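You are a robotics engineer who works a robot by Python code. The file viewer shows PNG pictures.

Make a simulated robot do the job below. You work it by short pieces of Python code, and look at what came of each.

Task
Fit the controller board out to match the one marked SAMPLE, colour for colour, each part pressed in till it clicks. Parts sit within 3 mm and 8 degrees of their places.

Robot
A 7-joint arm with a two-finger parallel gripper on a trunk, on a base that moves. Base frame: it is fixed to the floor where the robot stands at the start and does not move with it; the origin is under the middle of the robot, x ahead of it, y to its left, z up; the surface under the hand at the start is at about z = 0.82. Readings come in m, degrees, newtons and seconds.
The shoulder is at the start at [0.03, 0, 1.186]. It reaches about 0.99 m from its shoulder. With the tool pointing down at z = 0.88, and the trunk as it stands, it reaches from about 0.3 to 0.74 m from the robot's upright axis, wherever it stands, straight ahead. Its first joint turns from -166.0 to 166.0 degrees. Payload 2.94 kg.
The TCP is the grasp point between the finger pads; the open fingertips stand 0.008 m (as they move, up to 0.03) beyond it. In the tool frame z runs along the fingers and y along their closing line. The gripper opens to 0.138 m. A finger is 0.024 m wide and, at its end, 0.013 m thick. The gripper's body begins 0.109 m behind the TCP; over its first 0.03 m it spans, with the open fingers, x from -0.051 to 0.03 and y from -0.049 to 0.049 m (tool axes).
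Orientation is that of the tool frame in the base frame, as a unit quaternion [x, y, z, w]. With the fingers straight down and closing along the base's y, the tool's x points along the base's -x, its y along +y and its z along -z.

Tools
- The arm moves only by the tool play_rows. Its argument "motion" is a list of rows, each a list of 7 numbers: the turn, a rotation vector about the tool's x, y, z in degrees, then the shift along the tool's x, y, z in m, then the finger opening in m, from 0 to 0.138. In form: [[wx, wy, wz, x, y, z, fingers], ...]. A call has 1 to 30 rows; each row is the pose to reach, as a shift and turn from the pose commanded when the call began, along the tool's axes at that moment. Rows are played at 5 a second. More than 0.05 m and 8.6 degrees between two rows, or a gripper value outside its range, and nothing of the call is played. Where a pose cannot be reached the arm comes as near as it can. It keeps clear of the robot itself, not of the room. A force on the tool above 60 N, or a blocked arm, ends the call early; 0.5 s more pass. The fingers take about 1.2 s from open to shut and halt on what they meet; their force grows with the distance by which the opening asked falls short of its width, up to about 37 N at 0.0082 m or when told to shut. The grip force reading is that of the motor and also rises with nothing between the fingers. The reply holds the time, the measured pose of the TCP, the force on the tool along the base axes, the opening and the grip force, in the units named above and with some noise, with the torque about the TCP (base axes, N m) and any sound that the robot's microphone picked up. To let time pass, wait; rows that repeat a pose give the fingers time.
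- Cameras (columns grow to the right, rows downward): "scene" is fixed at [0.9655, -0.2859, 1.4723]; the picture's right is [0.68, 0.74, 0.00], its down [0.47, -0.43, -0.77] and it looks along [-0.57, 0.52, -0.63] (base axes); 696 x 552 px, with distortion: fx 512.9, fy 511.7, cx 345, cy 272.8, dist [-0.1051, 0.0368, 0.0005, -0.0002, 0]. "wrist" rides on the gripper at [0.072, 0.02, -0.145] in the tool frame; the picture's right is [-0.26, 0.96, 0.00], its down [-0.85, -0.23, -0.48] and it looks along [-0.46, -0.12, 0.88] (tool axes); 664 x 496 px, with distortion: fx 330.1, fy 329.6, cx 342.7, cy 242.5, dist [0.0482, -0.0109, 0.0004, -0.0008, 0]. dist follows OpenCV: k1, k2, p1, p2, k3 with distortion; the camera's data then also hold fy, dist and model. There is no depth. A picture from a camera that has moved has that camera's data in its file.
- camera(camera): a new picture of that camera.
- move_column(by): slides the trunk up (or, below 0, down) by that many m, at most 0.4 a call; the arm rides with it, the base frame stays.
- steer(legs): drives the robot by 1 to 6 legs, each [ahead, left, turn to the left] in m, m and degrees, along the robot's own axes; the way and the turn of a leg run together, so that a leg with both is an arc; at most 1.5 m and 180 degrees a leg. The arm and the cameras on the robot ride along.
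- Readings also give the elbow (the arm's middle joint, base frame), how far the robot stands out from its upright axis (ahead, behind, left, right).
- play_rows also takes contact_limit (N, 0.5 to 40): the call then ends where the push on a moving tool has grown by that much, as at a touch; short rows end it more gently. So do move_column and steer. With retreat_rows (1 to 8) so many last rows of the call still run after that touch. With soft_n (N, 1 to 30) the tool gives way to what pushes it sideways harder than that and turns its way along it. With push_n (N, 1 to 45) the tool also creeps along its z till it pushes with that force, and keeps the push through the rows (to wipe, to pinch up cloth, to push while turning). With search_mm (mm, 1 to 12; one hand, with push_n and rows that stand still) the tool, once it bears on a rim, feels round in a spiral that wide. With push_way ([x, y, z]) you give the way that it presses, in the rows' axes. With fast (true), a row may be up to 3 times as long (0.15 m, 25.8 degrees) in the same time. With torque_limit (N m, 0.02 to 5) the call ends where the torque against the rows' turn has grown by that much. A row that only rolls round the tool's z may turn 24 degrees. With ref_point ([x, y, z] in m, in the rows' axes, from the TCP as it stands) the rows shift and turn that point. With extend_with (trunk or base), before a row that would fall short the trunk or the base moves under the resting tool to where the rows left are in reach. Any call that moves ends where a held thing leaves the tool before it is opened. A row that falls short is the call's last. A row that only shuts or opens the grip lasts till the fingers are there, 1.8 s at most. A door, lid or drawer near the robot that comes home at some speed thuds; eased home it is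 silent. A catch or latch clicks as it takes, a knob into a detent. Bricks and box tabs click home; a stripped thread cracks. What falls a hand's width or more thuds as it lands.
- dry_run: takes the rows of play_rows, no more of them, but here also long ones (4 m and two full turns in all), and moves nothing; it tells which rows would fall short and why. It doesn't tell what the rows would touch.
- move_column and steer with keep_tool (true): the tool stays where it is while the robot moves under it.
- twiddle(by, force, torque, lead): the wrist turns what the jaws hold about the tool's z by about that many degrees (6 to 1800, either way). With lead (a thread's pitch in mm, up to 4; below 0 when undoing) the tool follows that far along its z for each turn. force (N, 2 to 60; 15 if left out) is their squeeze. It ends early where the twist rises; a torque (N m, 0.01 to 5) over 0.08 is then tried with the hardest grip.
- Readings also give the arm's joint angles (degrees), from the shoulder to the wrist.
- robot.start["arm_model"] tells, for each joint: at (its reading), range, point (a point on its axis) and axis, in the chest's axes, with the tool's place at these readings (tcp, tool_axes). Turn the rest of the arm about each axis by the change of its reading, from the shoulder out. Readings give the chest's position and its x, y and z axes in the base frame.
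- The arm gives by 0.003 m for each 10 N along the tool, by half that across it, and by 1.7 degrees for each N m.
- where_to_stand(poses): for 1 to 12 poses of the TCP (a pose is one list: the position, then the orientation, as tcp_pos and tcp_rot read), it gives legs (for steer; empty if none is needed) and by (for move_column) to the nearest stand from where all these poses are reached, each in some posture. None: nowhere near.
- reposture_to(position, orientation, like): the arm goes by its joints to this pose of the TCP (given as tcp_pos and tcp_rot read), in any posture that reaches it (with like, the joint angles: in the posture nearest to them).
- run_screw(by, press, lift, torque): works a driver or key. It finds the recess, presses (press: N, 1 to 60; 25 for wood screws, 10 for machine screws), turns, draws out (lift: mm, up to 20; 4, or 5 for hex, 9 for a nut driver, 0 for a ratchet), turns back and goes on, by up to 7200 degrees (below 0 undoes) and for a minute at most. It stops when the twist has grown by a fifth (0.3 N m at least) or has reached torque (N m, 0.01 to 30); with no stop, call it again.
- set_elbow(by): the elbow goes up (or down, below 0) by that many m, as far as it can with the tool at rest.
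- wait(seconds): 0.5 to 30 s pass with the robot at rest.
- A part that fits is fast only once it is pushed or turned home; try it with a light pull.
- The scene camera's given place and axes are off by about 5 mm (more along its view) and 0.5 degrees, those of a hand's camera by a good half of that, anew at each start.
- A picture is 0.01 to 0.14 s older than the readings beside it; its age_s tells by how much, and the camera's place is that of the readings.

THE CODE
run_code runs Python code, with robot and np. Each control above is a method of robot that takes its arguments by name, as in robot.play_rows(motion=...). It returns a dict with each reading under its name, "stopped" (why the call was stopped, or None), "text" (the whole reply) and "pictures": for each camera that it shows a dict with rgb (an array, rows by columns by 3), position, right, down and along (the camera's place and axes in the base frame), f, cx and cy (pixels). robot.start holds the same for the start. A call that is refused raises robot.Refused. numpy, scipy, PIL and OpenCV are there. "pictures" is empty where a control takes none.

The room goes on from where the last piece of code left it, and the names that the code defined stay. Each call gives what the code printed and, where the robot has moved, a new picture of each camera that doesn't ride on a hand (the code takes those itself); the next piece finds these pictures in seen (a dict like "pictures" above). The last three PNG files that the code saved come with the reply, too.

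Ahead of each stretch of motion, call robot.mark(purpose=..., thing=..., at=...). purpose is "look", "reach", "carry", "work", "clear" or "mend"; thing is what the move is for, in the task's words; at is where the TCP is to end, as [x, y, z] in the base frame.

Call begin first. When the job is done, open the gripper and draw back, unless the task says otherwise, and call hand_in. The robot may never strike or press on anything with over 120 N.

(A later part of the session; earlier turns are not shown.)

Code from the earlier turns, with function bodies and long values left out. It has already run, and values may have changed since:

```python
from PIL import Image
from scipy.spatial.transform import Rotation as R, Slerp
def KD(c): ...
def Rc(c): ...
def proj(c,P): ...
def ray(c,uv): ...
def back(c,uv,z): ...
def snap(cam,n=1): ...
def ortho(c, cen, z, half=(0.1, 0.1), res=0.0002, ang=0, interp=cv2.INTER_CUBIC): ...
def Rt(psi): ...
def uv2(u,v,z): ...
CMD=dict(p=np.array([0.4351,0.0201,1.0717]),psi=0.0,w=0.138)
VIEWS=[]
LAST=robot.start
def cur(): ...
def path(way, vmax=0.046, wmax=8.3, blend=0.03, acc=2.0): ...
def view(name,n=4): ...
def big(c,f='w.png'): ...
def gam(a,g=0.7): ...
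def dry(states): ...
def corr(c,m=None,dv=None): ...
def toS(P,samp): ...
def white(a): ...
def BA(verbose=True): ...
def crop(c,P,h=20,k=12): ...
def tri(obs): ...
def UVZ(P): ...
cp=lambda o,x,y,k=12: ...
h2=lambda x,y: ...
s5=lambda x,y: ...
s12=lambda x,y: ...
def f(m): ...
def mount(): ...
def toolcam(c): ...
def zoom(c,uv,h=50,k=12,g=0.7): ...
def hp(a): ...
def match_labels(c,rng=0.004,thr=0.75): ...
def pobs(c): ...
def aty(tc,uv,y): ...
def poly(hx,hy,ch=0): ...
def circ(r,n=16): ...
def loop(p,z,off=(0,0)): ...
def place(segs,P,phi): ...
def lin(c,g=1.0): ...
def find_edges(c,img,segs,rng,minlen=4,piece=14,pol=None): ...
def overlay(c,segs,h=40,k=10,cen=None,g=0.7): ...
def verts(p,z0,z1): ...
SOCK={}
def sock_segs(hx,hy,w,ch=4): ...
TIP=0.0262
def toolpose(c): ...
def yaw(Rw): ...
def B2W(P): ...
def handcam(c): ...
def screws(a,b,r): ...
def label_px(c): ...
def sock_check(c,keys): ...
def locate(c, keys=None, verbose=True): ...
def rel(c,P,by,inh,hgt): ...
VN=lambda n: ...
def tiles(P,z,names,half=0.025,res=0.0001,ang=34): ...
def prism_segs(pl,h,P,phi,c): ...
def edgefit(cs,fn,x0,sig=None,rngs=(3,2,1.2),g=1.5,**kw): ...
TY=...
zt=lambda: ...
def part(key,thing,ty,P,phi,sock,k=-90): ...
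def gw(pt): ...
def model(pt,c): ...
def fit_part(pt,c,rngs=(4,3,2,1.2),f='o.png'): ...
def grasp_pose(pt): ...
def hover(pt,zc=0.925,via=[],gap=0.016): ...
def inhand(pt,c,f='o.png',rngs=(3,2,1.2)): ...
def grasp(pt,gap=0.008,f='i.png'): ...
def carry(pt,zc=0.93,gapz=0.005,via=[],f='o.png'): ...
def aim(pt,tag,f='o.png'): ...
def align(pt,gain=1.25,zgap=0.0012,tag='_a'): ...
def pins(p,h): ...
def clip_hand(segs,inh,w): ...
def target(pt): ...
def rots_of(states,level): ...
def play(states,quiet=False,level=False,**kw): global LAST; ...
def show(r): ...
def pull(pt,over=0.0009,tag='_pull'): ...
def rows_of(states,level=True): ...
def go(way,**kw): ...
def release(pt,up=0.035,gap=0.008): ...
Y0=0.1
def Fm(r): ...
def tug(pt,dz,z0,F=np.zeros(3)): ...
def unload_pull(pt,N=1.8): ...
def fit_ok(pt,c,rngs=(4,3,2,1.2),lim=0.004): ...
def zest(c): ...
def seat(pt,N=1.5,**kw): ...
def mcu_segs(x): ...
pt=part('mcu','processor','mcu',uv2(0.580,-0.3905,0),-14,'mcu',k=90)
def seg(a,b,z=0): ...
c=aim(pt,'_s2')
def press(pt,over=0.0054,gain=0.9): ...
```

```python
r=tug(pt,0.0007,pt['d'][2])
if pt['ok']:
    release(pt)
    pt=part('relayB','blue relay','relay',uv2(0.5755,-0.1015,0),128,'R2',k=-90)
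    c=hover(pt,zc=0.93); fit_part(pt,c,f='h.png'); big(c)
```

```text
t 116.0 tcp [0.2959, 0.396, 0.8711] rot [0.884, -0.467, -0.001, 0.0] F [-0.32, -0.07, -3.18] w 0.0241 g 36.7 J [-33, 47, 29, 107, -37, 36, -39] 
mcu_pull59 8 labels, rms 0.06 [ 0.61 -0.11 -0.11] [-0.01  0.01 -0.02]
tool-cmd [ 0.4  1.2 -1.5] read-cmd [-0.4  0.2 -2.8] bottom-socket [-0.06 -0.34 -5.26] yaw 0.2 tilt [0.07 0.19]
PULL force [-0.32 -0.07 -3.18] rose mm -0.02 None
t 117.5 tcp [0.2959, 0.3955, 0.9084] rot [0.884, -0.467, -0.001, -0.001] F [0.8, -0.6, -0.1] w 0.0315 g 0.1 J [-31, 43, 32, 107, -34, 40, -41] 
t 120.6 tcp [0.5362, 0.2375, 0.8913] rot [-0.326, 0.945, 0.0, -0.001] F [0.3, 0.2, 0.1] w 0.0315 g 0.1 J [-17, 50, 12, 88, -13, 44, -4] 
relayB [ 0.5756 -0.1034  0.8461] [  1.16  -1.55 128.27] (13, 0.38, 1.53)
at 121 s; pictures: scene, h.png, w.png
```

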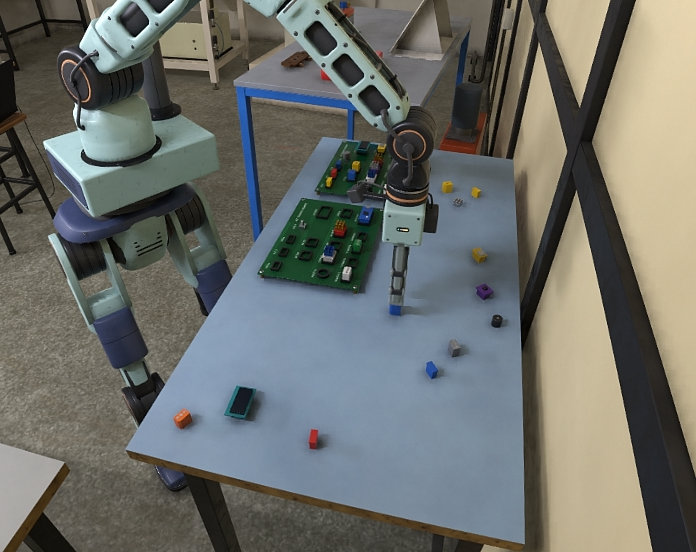

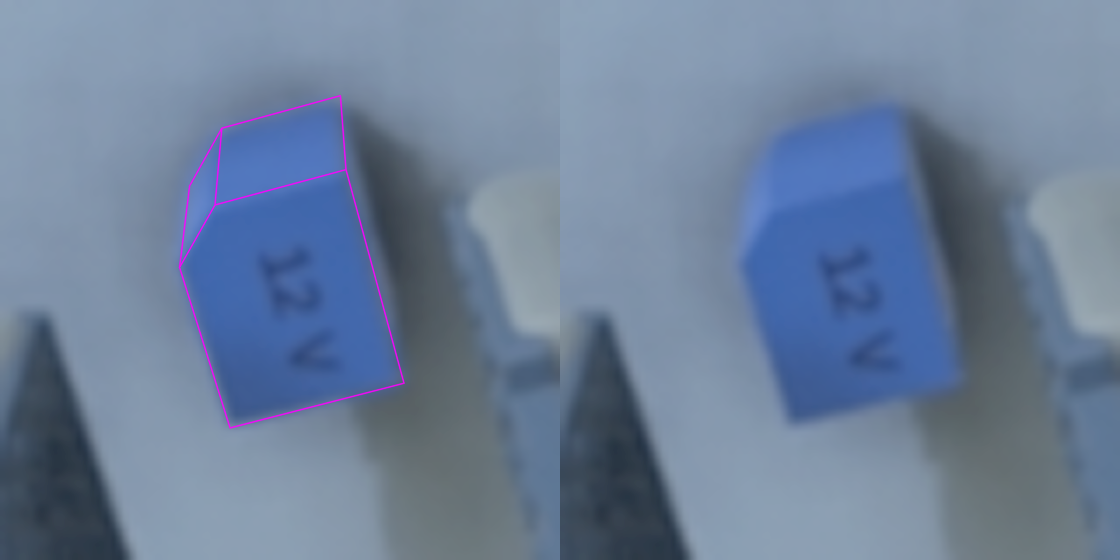

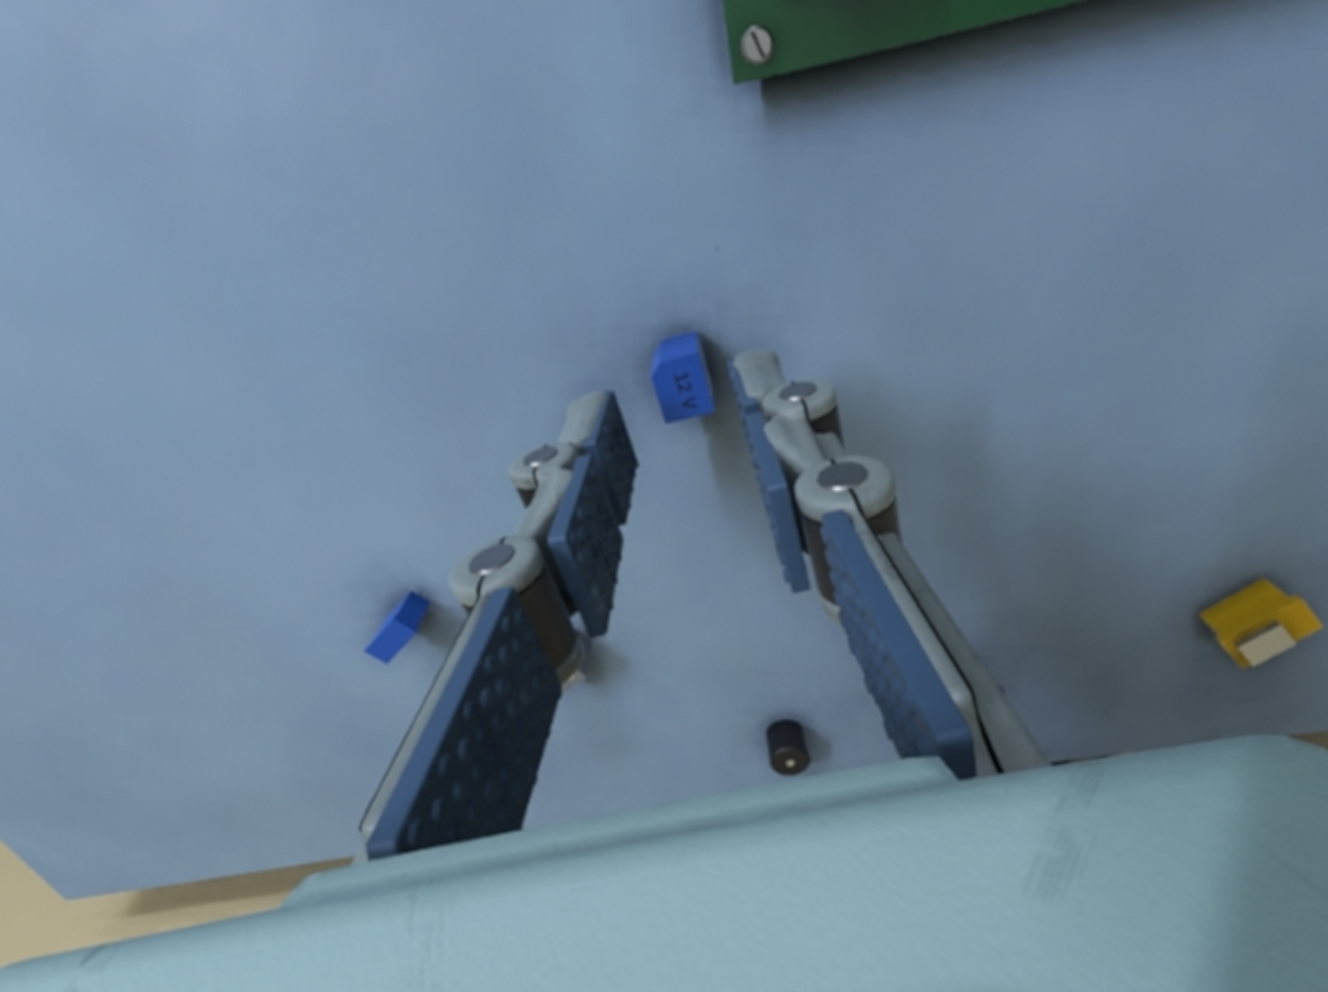

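```python
def unload_pull(pt,N=1.5):
    z0=pt['d'][2]; F0=Fm(LAST)[2]; s0=cur(); s=cur(); dz=(F0-0.5)/3000; s[2]+=dz
    r=play([s0+(s-s0)*t for t in(0.4,0.72,0.9,1,1,1)]); F=Fm(r)
    if r.get('heard'): return r
    if F[2]<-1.0:
        aim(pt,'_pull%d'%len(VIEWS),None); VIEWS[-1]['obs']=[]; pt['rose']=(pt['d'][2]-z0)*1e3; pt['pullF']=F[2]; pt['ok']=pt['rose']<0.4; print('PULL',F,pt['rose']); return r
    k=np.clip((F0-F[2])/dz,2700,4500); r=tug(pt,max(F[2]+N,0.3)/k+(0.0005 if F[2]>0.3 else 0.0002),z0,F)
    for i in range(2):
        if not r.get('heard') and pt['rose']<0.4 and pt['pullF']>=-0.8: r=tug(pt,0.00065,z0)
    return r
grasp(pt)
c=carry(pt,zc=0.935)
```

```text
t 121.7 tcp [0.5344, 0.2369, 0.86] rot [-0.326, 0.945, 0.0, -0.001] F [0.4, -0.4, 0.7] w 0.0247 g 0.0 J [-18, 53, 11, 88, -14, 41, -3] 
t 122.5 tcp [0.5344, 0.2368, 0.8601] rot [-0.33, 0.944, -0.001, 0.0] F [0.07, -0.16, -0.22] w 0.0161 g 37.1 J [-17, 53, 11, 88, -14, 41, -4] 
z 0.86 0.8601 0.8603 x guess 0.16
in hand [ 3.800e-01  6.000e-02 -1.382e+01  8.999e+01] (3, 0.2, 0.89)
t 126.1 tcp [0.3126, 0.2101, 0.8857] rot [0.47, 0.883, -0.001, -0.001] F [0.0, -0.2, -0.4] w 0.0161 g 36.7 J [-44, 31, -8, 131, 13, 19, 81] 
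relayB_s 7 labels, rms 0.05 [ 1.3   0.1  -0.34] [0.03 0.03 0.06]
tool-cmd [-0.1  0.   0. ] read-cmd [-0.9 -1.2  1.2] bottom-socket [-0.23  0.04  5.01] yaw -0.06 tilt [-0.15  0.02]
at 126 s; pictures: scene, i.png, o.png
```

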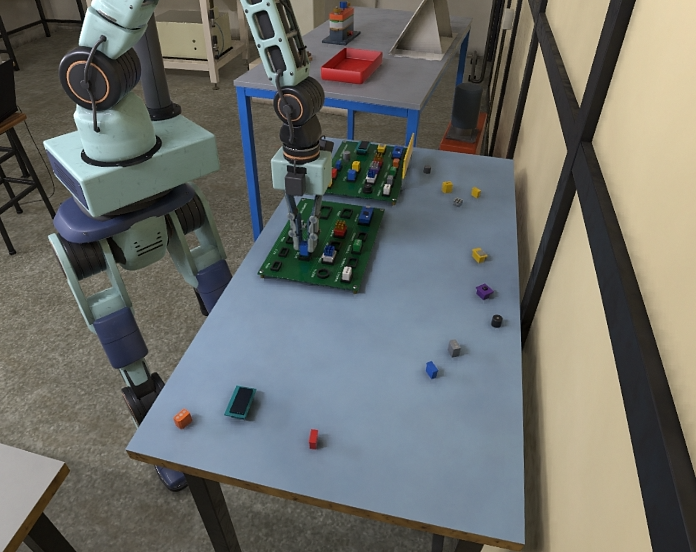

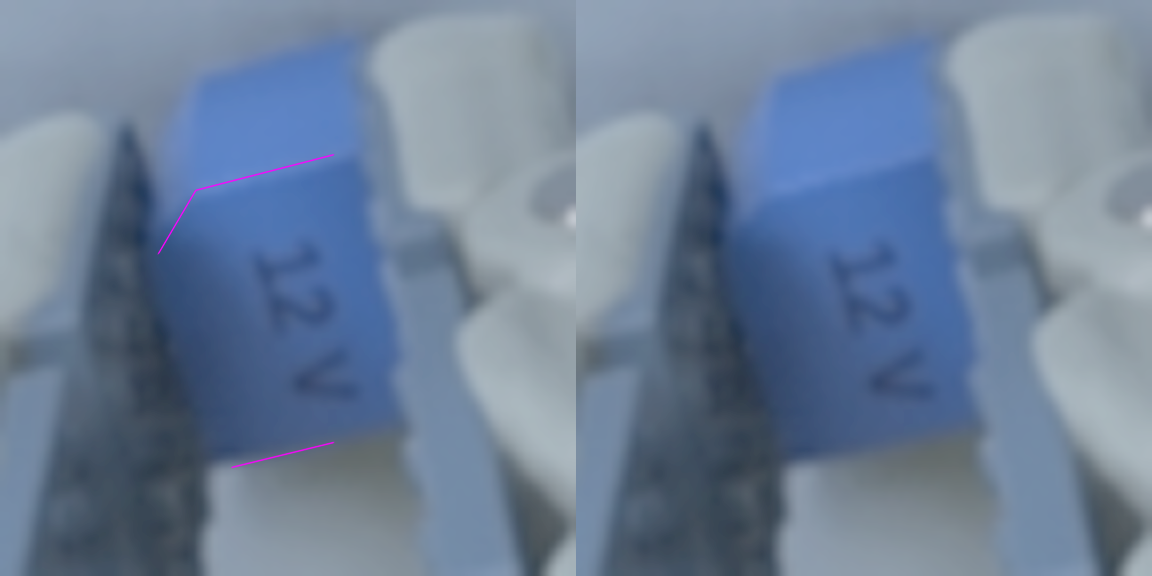

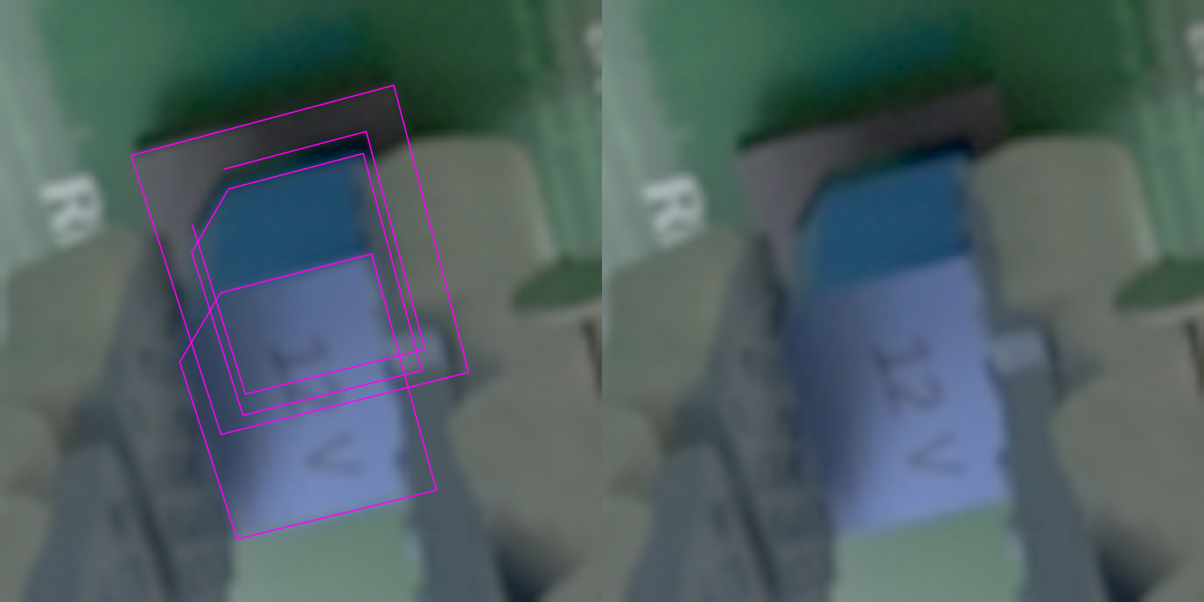

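```python
r=seat(pt,N=1.2)
if pt['ok']:
    release(pt)
    pt=part('termGy','grey terminal','term',uv2(0.6868,-0.1727,0),61,'T3',k=-90)
    c=hover(pt,zc=0.932); fit_part(pt,c,f='h.png'); big(c)
```

```text
t 128.3 tcp [0.3125, 0.2099, 0.8755] rot [0.47, 0.883, -0.002, -0.001] F [0.63, -2.77, 17.71] w 0.0161 g 36.7 J [-44, 33, -7, 131, 13, 17, 81] heard: snap
relayB_p 7 labels, rms 0.06 [ 1.49 -0.14  0.96] [ 0.09  0.07 -0.07]
tool-cmd [-0.2  0.   6. ] read-cmd [-1.3 -1.3  7.2] bottom-socket [-0.08 -0.04 -5.22] yaw -0.14 tilt [-0.19 -0.06]
t 129.6 tcp [0.3126, 0.2099, 0.8755] rot [0.47, 0.883, -0.003, -0.002] F [-1.66, -1.32, 3.24] w 0.0161 g 36.8 J [-43, 32, -7, 131, 13, 18, 81] 
t 130.7 tcp [0.3126, 0.2099, 0.8755] rot [0.47, 0.883, -0.003, -0.001] F [-1.76, -1.97, -3.31] w 0.0161 g 36.7 J [-44, 32, -7, 131, 13, 18, 81] 
relayB_pull64 7 labels, rms 0.05 [ 1.27 -0.54 -0.91] [0.09 0.02 0.03]
tool-cmd [ 0.1  0.  -1.9] read-cmd [-1.  -1.4 -0.7] bottom-socket [-0.05 -0.03 -5.2 ] yaw -0.11 tilt [-0.3   0.01]
PULL force [-1.76 -1.97 -3.31] rose mm 0.02 None
OK
t 132.6 tcp [0.3132, 0.2111, 0.9113] rot [0.471, 0.882, 0.003, 0.001] F [0.0, 0.0, -0.9] w 0.0239 g 0.1 J [-46, 26, -10, 132, 12, 22, 82] 
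t 135.3 tcp [0.6665, 0.2391, 0.8886] rot [0.251, 0.968, 0.001, -0.002] F [0.1, -0.3, -0.2] w 0.0296 g 0.0 J [-22, 70, -4, 46, 5, 65, 48] 
termGy [ 0.6863 -0.1734  0.8438] [ 2.000e-02 -8.400e-01  6.116e+01] (28, 0.12, 1.26)
at 135 s; pictures: scene, p.png, h.png, w.png
```

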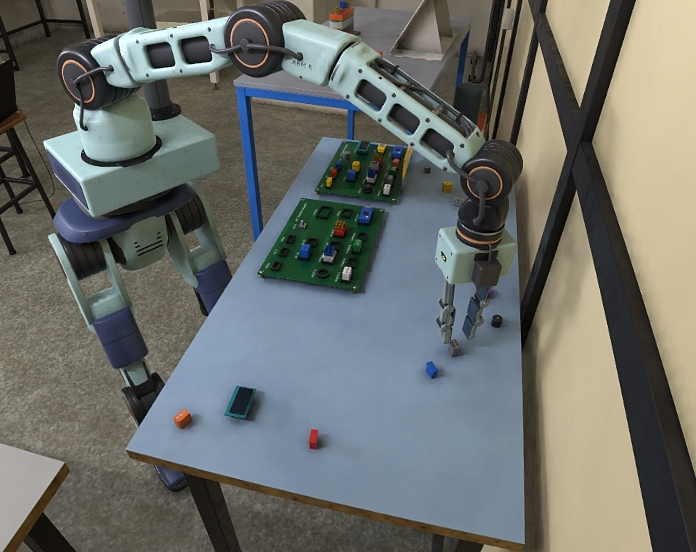

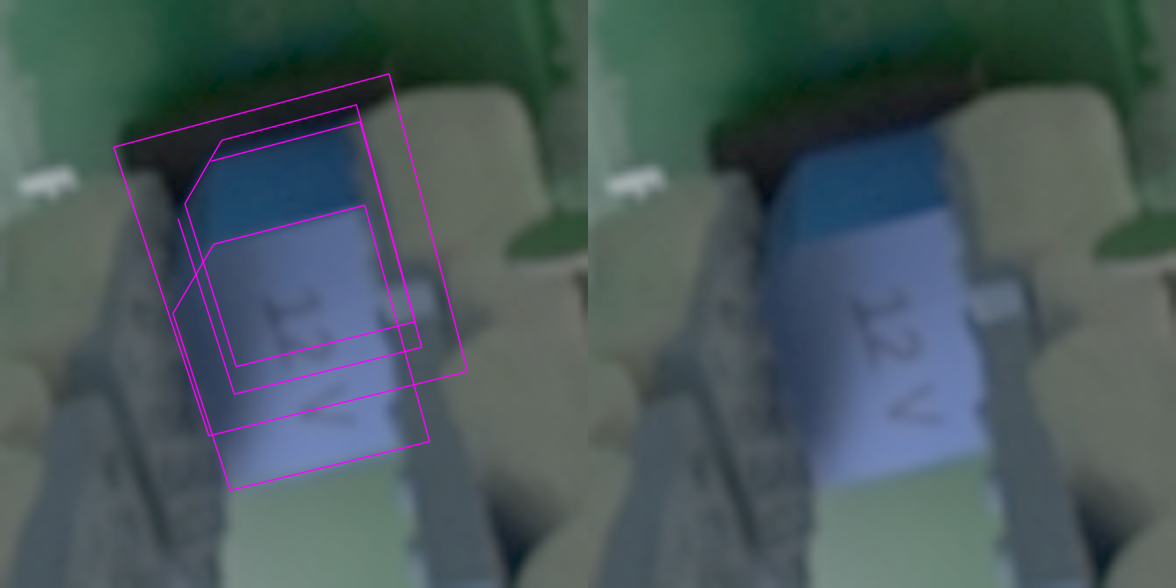

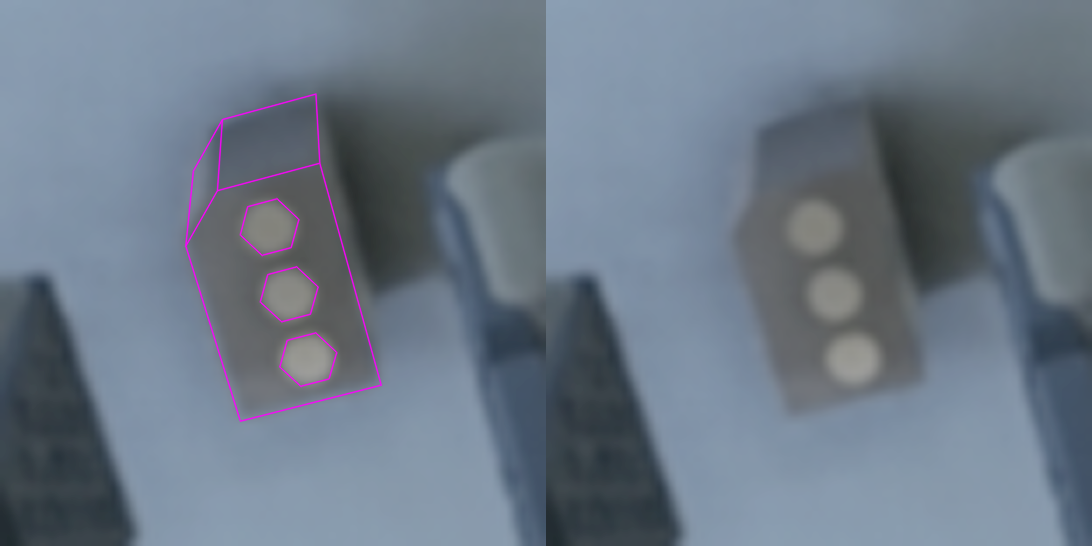

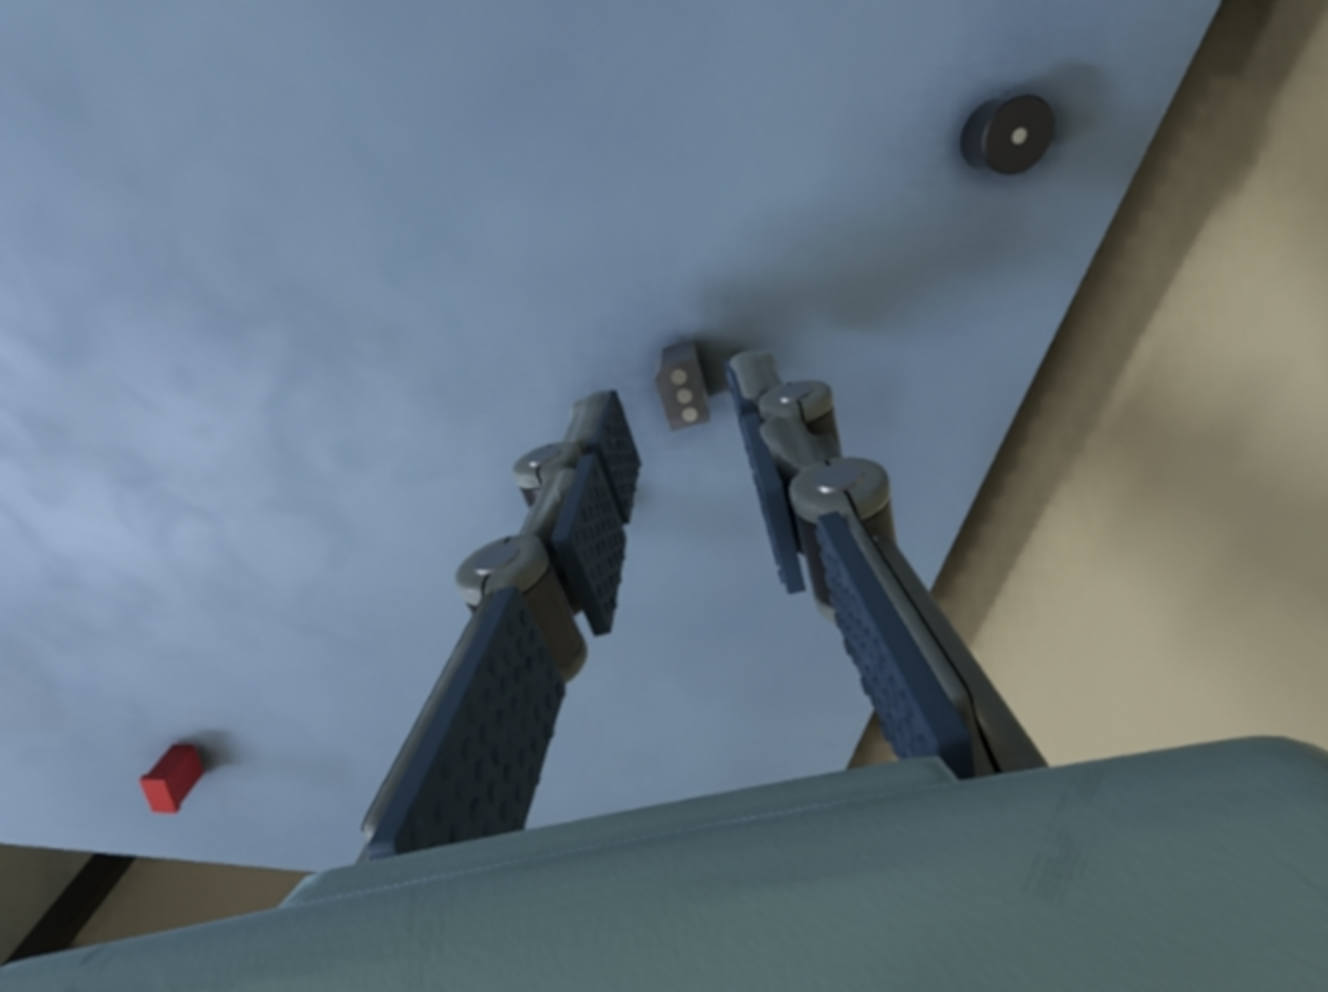

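```python
grasp(pt)
c=carry(pt,zc=0.93)
```

```text
t 136.3 tcp [0.6674, 0.2406, 0.8601] rot [0.251, 0.968, 0.001, -0.002] F [0.4, 0.4, 0.0] w 0.0218 g 0.1 J [-22, 73, -4, 44, 5, 63, 48] 
t 137.1 tcp [0.6675, 0.2409, 0.86] rot [0.246, 0.969, 0.0, -0.002] F [-0.11, -0.17, -0.33] w 0.0128 g 36.7 J [-22, 73, -4, 44, 5, 63, 47] 
z 0.8599 0.86 0.8595 x guess 0.15
in hand [  0.89   0.1  -15.81  89.88] (12, 0.08, 0.88)
t 139.7 tcp [0.3915, 0.2649, 0.8847] rot [0.466, 0.885, 0.0, 0.0] F [0.5, -0.2, -0.7] w 0.0128 g 36.6 J [-44, 39, -9, 113, 12, 29, 82] 
termGy_s 6 labels, rms 0.04 [ 0.1   0.   -0.33] [-0.11 -0.06 -0.02]
tool-cmd [0.6 0.7 0.3] read-cmd [-0.5 -0.5  0.5] bottom-socket [0.54 0.69 5.29] yaw 0.22 tilt [-0.05 -0.06]
at 140 s; pictures: scene, i.png, o.png
```

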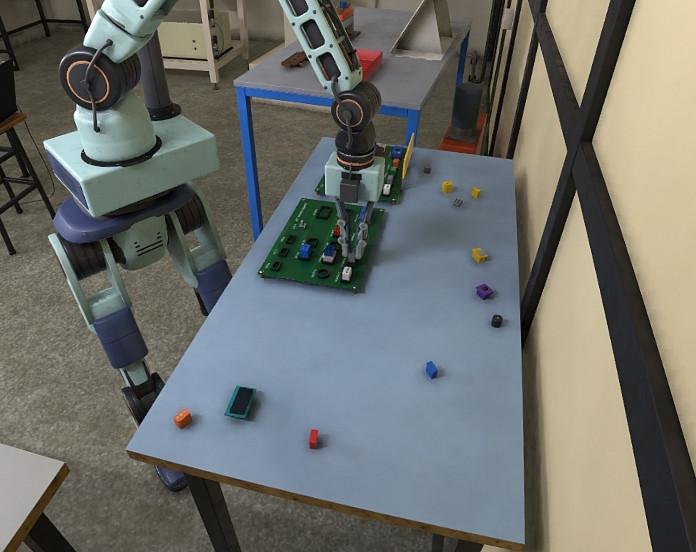

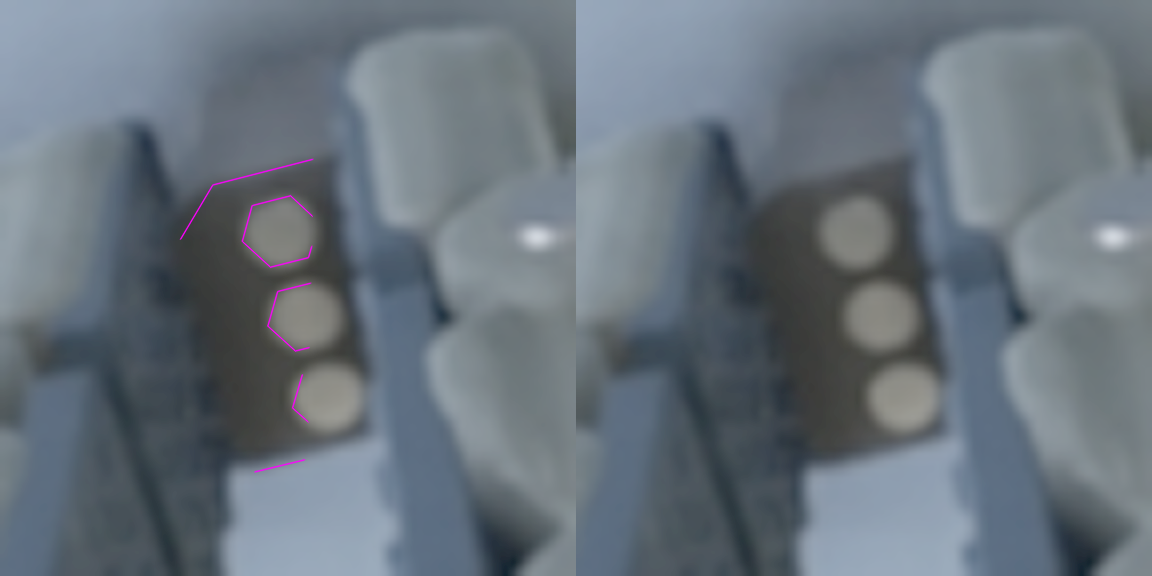

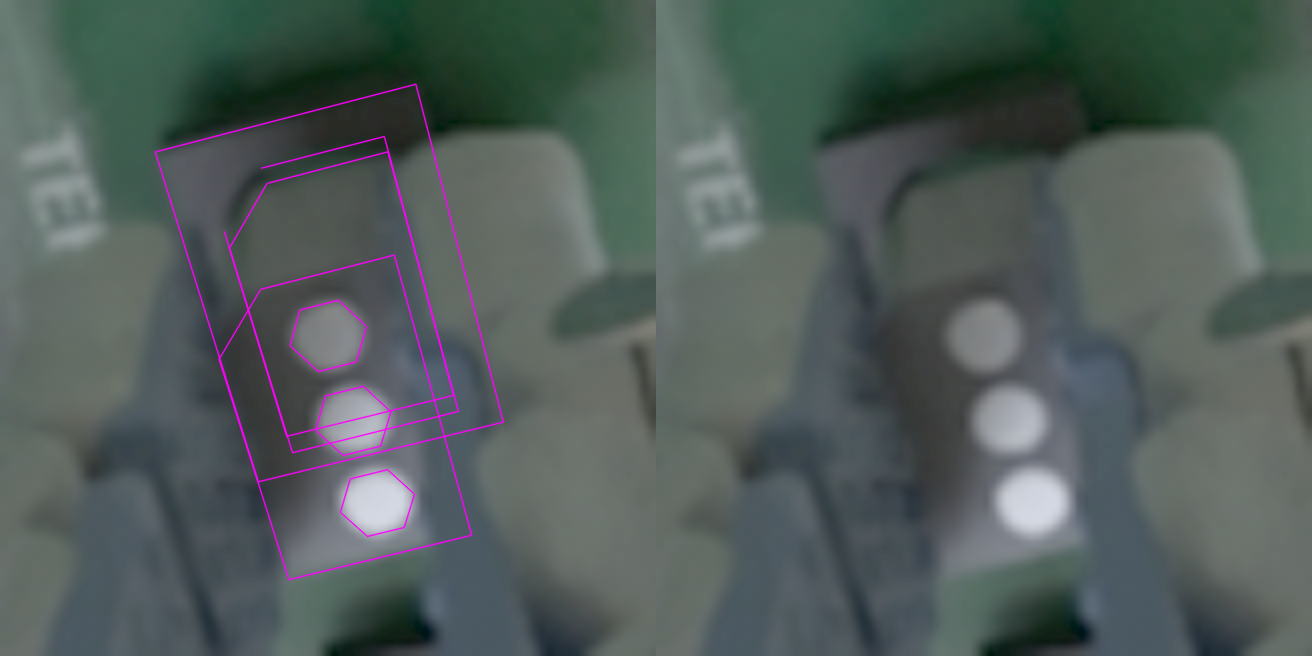

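```python
r=seat(pt,N=1.2)
if pt['ok']:
    release(pt)
    pt=part('fuseB','blue fuse','fuse',uv2(0.6545,-0.2295,0),72,'F1',k=-90)
    c=hover(pt,zc=0.928); fit_part(pt,c,f='h.png'); big(c)
    P,by=target(pt); print(dry([np.r_[P[:2],0.93,-56,0.01],np.r_[P[:2],0.865,-56,0.01]])['text'])
```

```text
t 141.9 tcp [0.3906, 0.2645, 0.8731] rot [0.467, 0.884, 0.002, 0.0] F [-0.01, -1.72, 11.95] w 0.0128 g 36.8 J [-43, 40, -9, 113, 12, 28, 82] heard: snap
termGy_p 5 labels, rms 0.06 [-0.27 -0.98 -0.57] [ 0.03 -0.07 -0.03]
tool-cmd [0.5 0.3 5.4] read-cmd [-1.   0.3  5.2] bottom-socket [ 0.11 -0.25 -5.87] yaw 0.17 tilt [0.19 0.05]
t 143.2 tcp [0.3906, 0.2645, 0.8731] rot [0.467, 0.884, 0.002, 0.0] F [0.33, -1.44, 4.94] w 0.0128 g 36.6 J [-43, 40, -9, 113, 12, 28, 82] 
t 144.3 tcp [0.3906, 0.2645, 0.8731] rot [0.467, 0.884, 0.001, -0.001] F [0.22, -0.24, -3.23] w 0.0128 g 36.4 J [-43, 40, -9, 113, 12, 28, 81] 
termGy_pull69 5 labels, rms 0.06 [-0.25 -1.03 -0.44] [ 0.02 -0.07 -0.02]
tool-cmd [ 0.5  0.5 -1.2] read-cmd [-0.9  0.4 -1.4] bottom-socket [ 0.04 -0.25 -5.94] yaw 0.18 tilt [0.11 0.09]
PULL force [ 0.22 -0.24 -3.23] rose mm -0.06 None
OK
t 145.7 tcp [0.3922, 0.2643, 0.9088] rot [0.467, 0.884, 0.002, 0.0] F [-0.2, -0.5, 0.1] w 0.0209 g 0.0 J [-44, 35, -10, 114, 11, 32, 82] 
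t 148.2 tcp [0.6722, 0.1753, 0.8844] rot [0.157, 0.988, 0.001, -0.001] F [0.0, 0.6, 0.6] w 0.0269 g 0.0 J [-16, 67, -2, 52, 2, 61, 32] 
fuseB [ 0.6544 -0.227   0.8421] [-1.47  1.97 69.48] (5, 0.16, 0.93)
every row is in reach
at 148 s; pictures: scene, p.png, h.png, w.png
```

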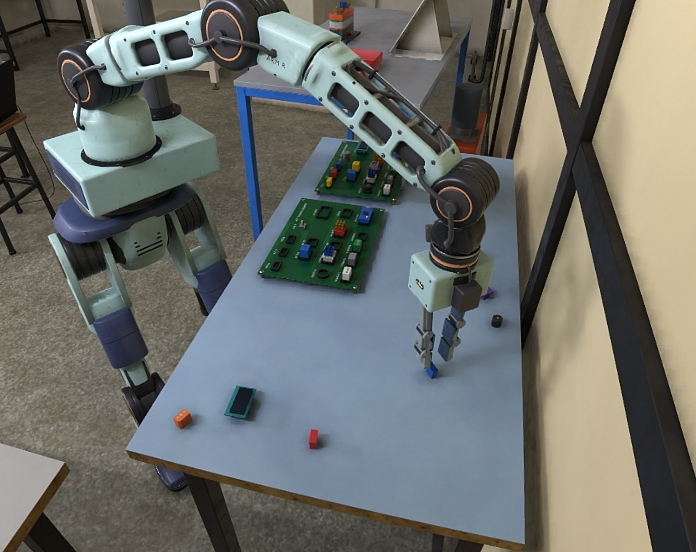

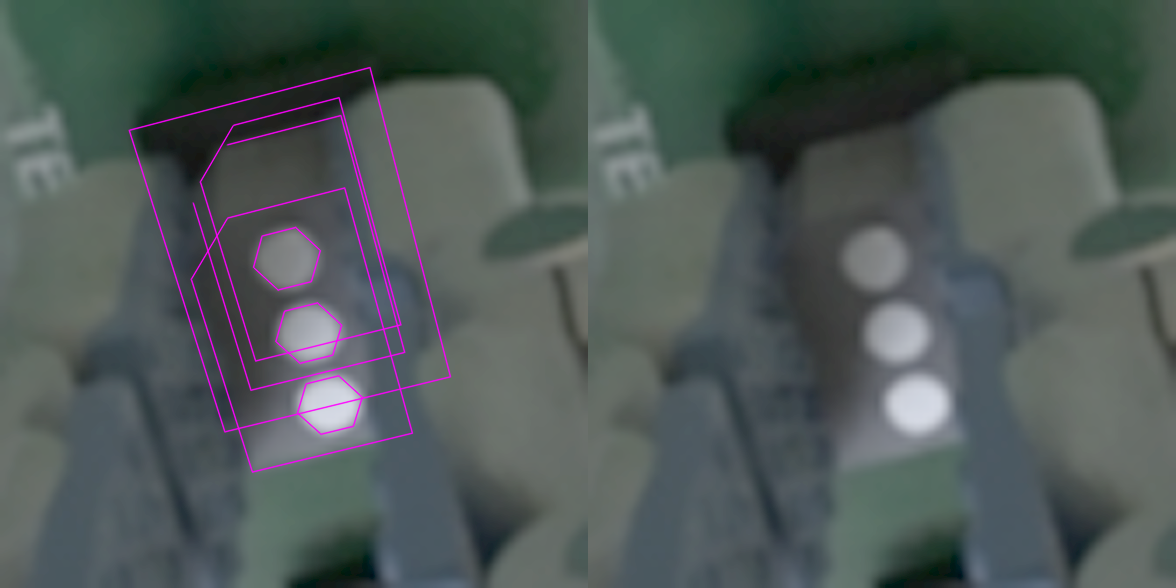

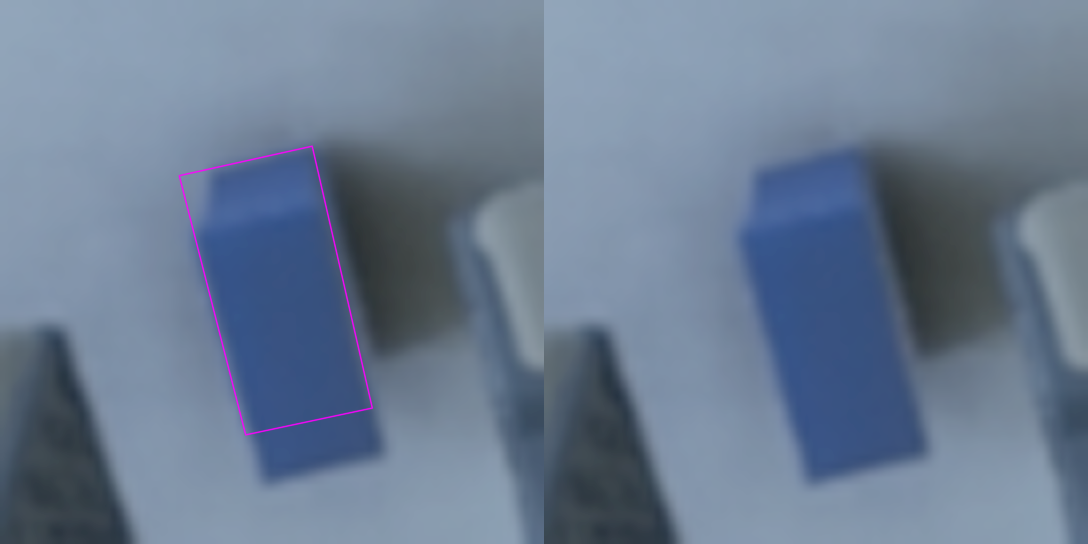

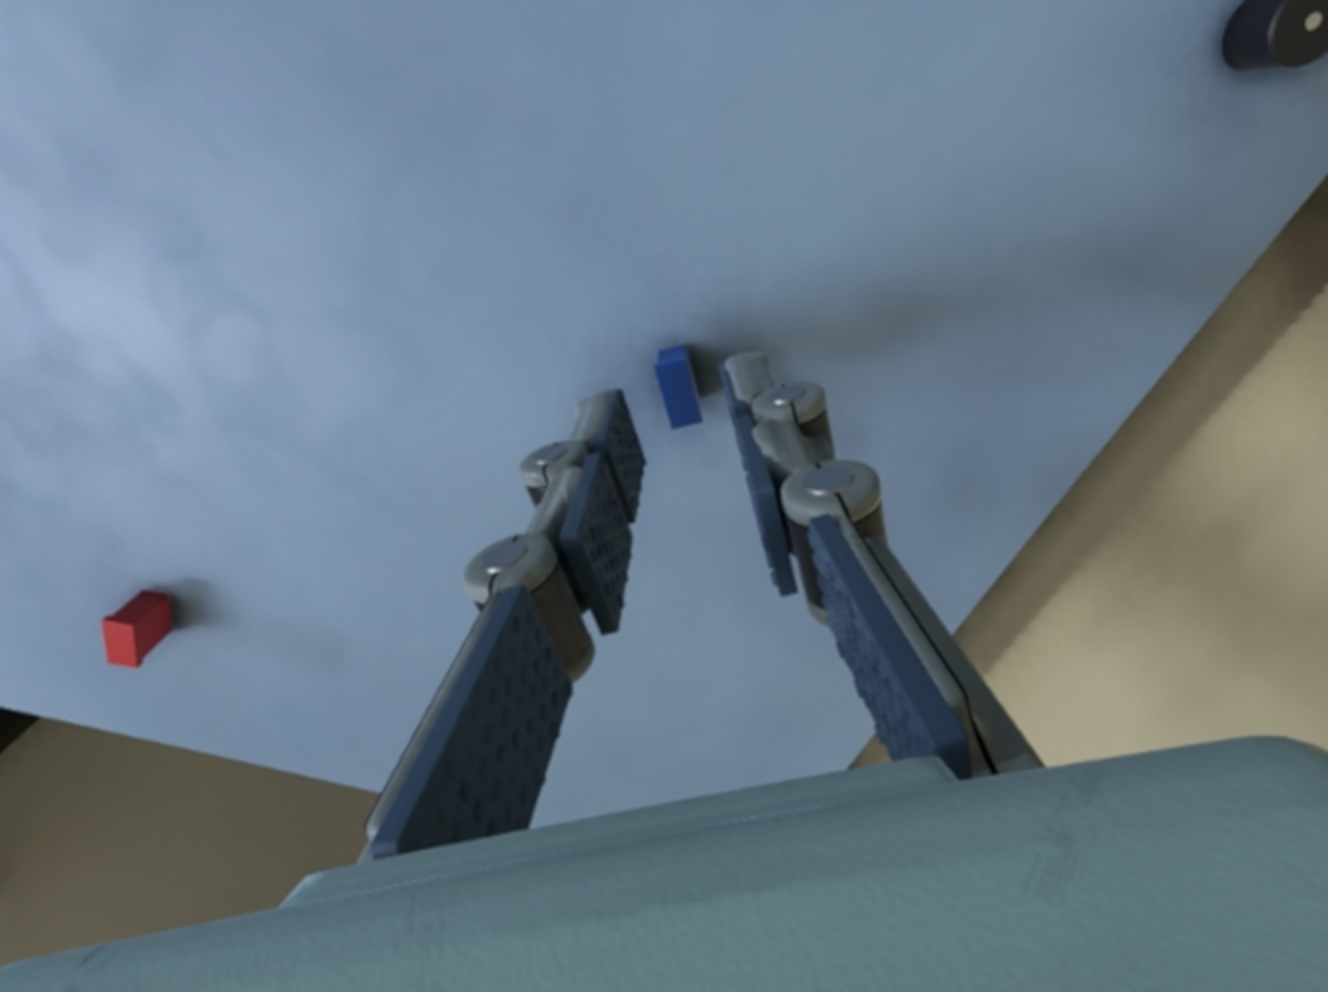

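```python
def model(pt,c):
    t=TY[pt['ty']]
    if 'only' in t: return t['only']
    s=prism_segs(t['pl'],t['h'],pt['P'],pt['phi'],c) if t['prism'] else loop(t['pl'],0)
    if pt['ty']=='fuse': s=np.r_[s,loop(t['foot'],-t['h'])[[3 if pt['k']==-90 else 1]]]
    return np.r_[s,t['deco']] if 'deco' in t else s
pt['P'][:2]=uv2(0.656,-0.2305,0)[:2]; pt['phi']=71
fit_part(pt,c,(2.5,2,1.2),'h.png')
```

```text
fuseB [ 0.6571 -0.2306  0.8421] [ 0.98  0.48 70.43] (7, 0.07, 1.15)
at 148 s; pictures: h.png
```

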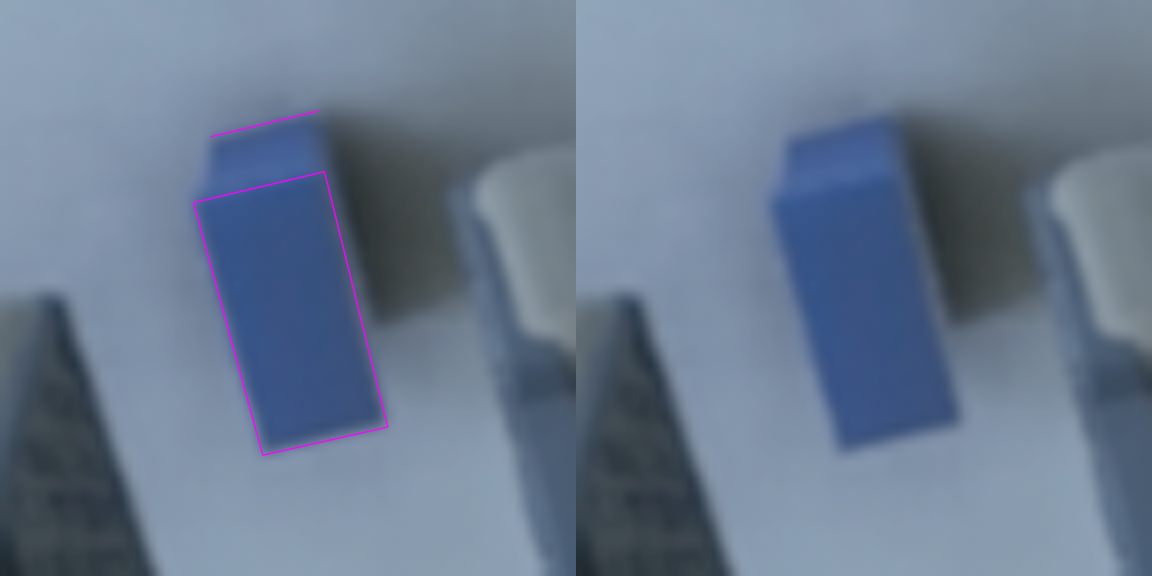

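```python
def inhand(pt,c,f='o.png',rngs=(2.5,2,1.2),w=None,free=False):
    t=TY[pt['ty']]; hc=handcam(c); sg=t.get('only',loop(t['pl'],0))
    if 'deco' in t: sg=np.r_[sg,t['deco']]
    if pt['ty']=='fuse': sg=np.r_[sg,loop(t['foot'],-t['h'])[[3 if pt['k']==-90 else 1]]]
    sg=clip_hand(sg,pt['inh'],w or gw(pt)); fn=lambda x: place(sg,x[:3]*1e-3,x[3])
    x0=pt['inh'].copy(); x0[3]=-pt['k']; x0[1]=Y0
    x,q=edgefit(hc,fn,x0,sig=[3,2 if free else 0.15,.001,0.01 if t.get('round') else 1.5 if free else 0.2],minlen=3,rngs=rngs); print('in hand',[round(float(a),2) for a in x],q); pt['inh']=x
    cen=proj(hc,x[:3]*1e-3-[0,0,0.004]); h=int(np.abs(proj(hc,fn(x)).reshape(-1,2)-cen).max()+14); k=max(3,240//h)
    im=np.hstack([overlay(hc,fn(x),h,k,cen,0.55),overlay(hc,fn(x)[:0],h,k,cen,0.55)])
    if f: Image.fromarray(im).save(f)
def grasp(pt,gap=0.008,f='i.png'):
    c=VN(pt['key']+'_h'); p,Rw=toolpose(c); tip=p+Rw.apply([0,0,TIP]); g=grasp_pose(pt)
    g[:2]-=0.7*(tip-CMD['p'])[:2]; psi=pt['phi']+pt['k']
    robot.mark(purpose='reach',thing=pt['thing'],at=[float(a) for a in g])
    go([np.r_[g,psi,gw(pt)+gap]],vmax=0.02)
    c=view(pt['key']+'_g',4); locate(c); pt['inh']=np.array([0,Y0,(pt['P'][2]-zest(c))*1e3,-pt['k']],float); c['obs']=[]
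    inhand(pt,c,'g.png',(3,2,1.2),gw(pt)+gap,True); dy=pt['inh'][1]-Y0
    s=cur(); st=[]
    if 0.8<abs(dy)<3: s[:3]+=R.from_euler('z',psi,degrees=True).apply([0,dy*1e-3,0]); st=[s.copy()]
    s[4]=0; r=play(st+[s])
    c=view(pt['key']+'_c',5); locate(c); pt['inh'][2]=(pt['P'][2]-zest(c))*1e3; pt['inh'][1]=Y0
    inhand(pt,c,f,(2,1.5,1.2))
    assert abs(r['width']-gw(pt))<0.003, 'width off'
grasp(pt)
c=carry(pt,zc=0.935)
```

```text
t 149.3 tcp [0.6723, 0.1774, 0.8584] rot [0.167, 0.986, 0.0, -0.001] F [-0.8, -0.7, 0.7] w 0.0188 g 0.1 J [-16, 69, -2, 52, 2, 59, 34] 
in hand [-0.13, -0.77, -16.65, 90.3] (7, 0.04, 0.61)
t 150.2 tcp [0.673, 0.1757, 0.86] rot [0.167, 0.986, 0.0, -0.001] F [1.0, 0.1, 0.1] w 0.0103 g 36.8 J [-16, 69, -2, 52, 2, 59, 33] 
in hand [-0.4, 0.1, -17.28, 90.0] (2, 0.09, 0.1)
t 153.6 tcp [0.2494, 0.2249, 0.8814] rot [0.468, 0.884, 0.0, -0.001] F [-0.1, 0.7, 0.5] w 0.0103 g 37.0 J [-52, 28, -6, 138, 14, 14, 88] 
fuseB_s 11 labels, rms 0.08 [-0.27 -0.26 -0.45] [-0.1  -0.03  0.01]
tool-cmd [ 1.5  0.4 -2.2] read-cmd [ 1.   1.3 -2.6] bottom-socket [1.54 0.47 2.81] yaw 0.17 tilt [0.01 0.05]
at 154 s; pictures: scene, g.png, i.png, o.png
```

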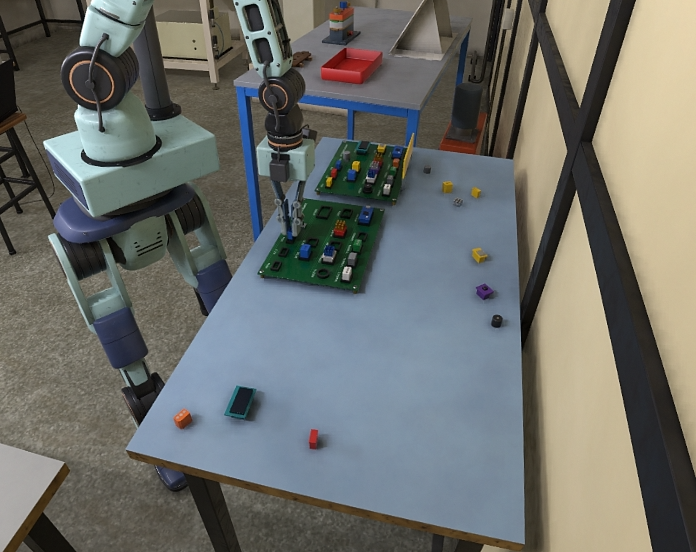

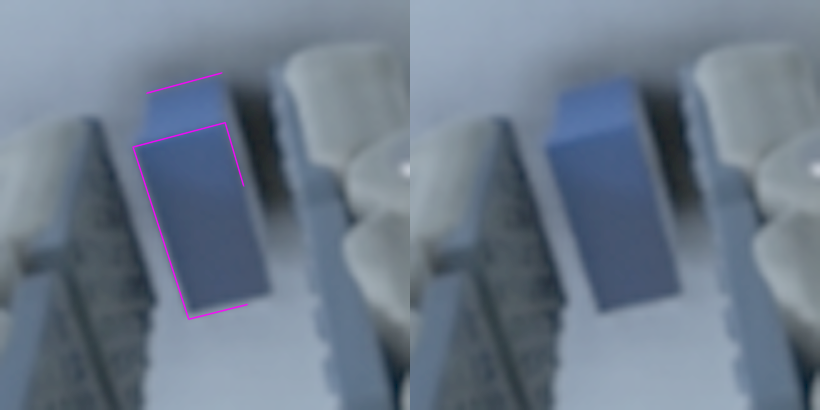

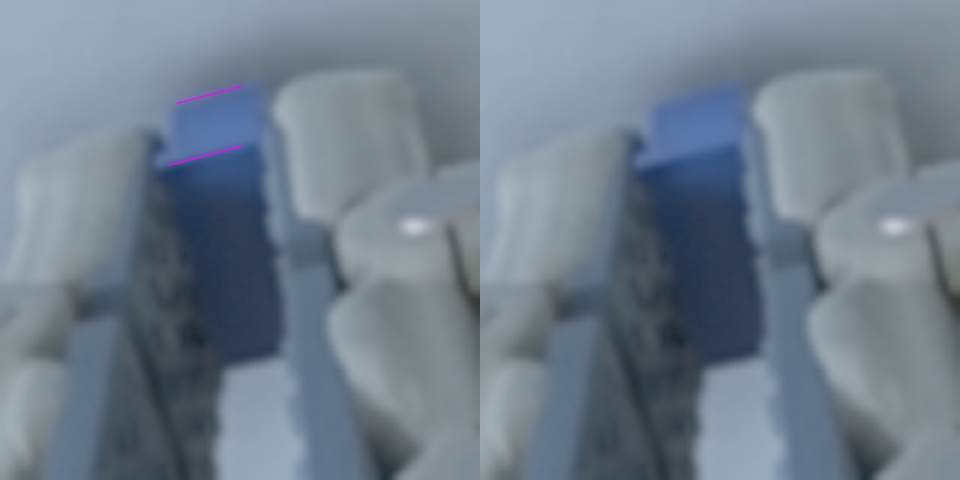

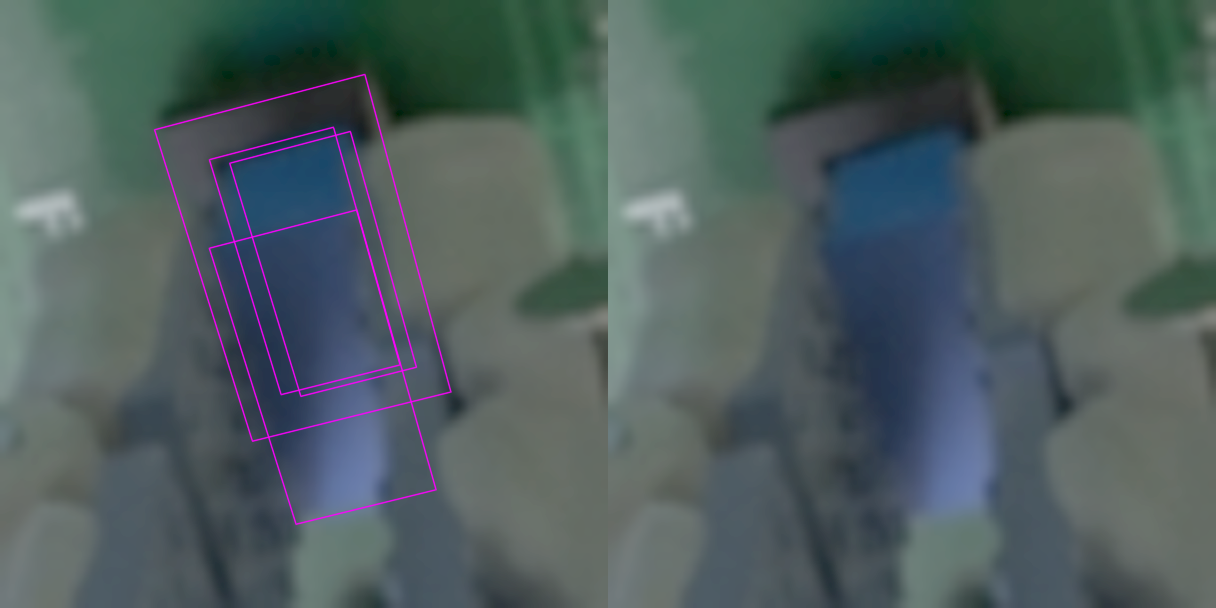

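```python
r=seat(pt,N=1.0,gain=1.05)
Image.fromarray(np.vstack([tiles(uv2(0.386,-0.366,0),0.8394,['S','start'],0.04,0.00016),tiles(uv2(0.311,-0.408,0),0.8438,['S','start'])])).save('o.png')
q=part('fuseR','red fuse','fuse',uv2(0.5075,-0.395,0),41,'F2',k=-90); fit_part(dict(q,ty='fuse'),VN('mcu_h'),f=None)
```

```text
t 155.8 tcp [0.2495, 0.2228, 0.8732] rot [0.468, 0.884, 0.002, 0.002] F [2.78, -1.51, 15.19] w 0.0103 g 36.5 J [-51, 30, -6, 139, 14, 12, 88] heard: snap
fuseB_p 9 labels, rms 0.07 [ 0.56 -0.07 -0.26] [ 0.01  0.11 -0.06]
tool-cmd [1.5 0.2 4.5] read-cmd [ 1.5 -0.   4.8] bottom-socket [ 0.06 -0.33 -6.05] yaw 0.23 tilt [ 0.33 -0.03]
t 157.1 tcp [0.2496, 0.2228, 0.8732] rot [0.468, 0.884, 0.002, 0.001] F [1.99, 1.17, 2.3] w 0.0103 g 36.7 J [-51, 30, -6, 139, 14, 12, 88] 
t 158.2 tcp [0.2496, 0.2228, 0.8732] rot [0.468, 0.884, 0.002, 0.0] F [1.98, 2.17, -2.91] w 0.0103 g 36.8 J [-51, 30, -6, 139, 14, 12, 88] 
fuseB_pull75 9 labels, rms 0.07 [ 0.08 -0.43  0.34] [ 0.02  0.04 -0.01]
tool-cmd [ 1.3  0.1 -2.2] read-cmd [ 1.4 -0.1 -1.8] bottom-socket [-0.01 -0.37 -6.11] yaw 0.2 tilt [0.17 0.06]
PULL force [ 1.98  2.17 -2.91] rose mm -0.06 None
OK
fuseR [ 0.5075 -0.397   0.8421] [ 1.12 -1.68 40.59] (10, 0.2, 0.32)
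at 158 s; pictures: scene, p.png, o.png
```

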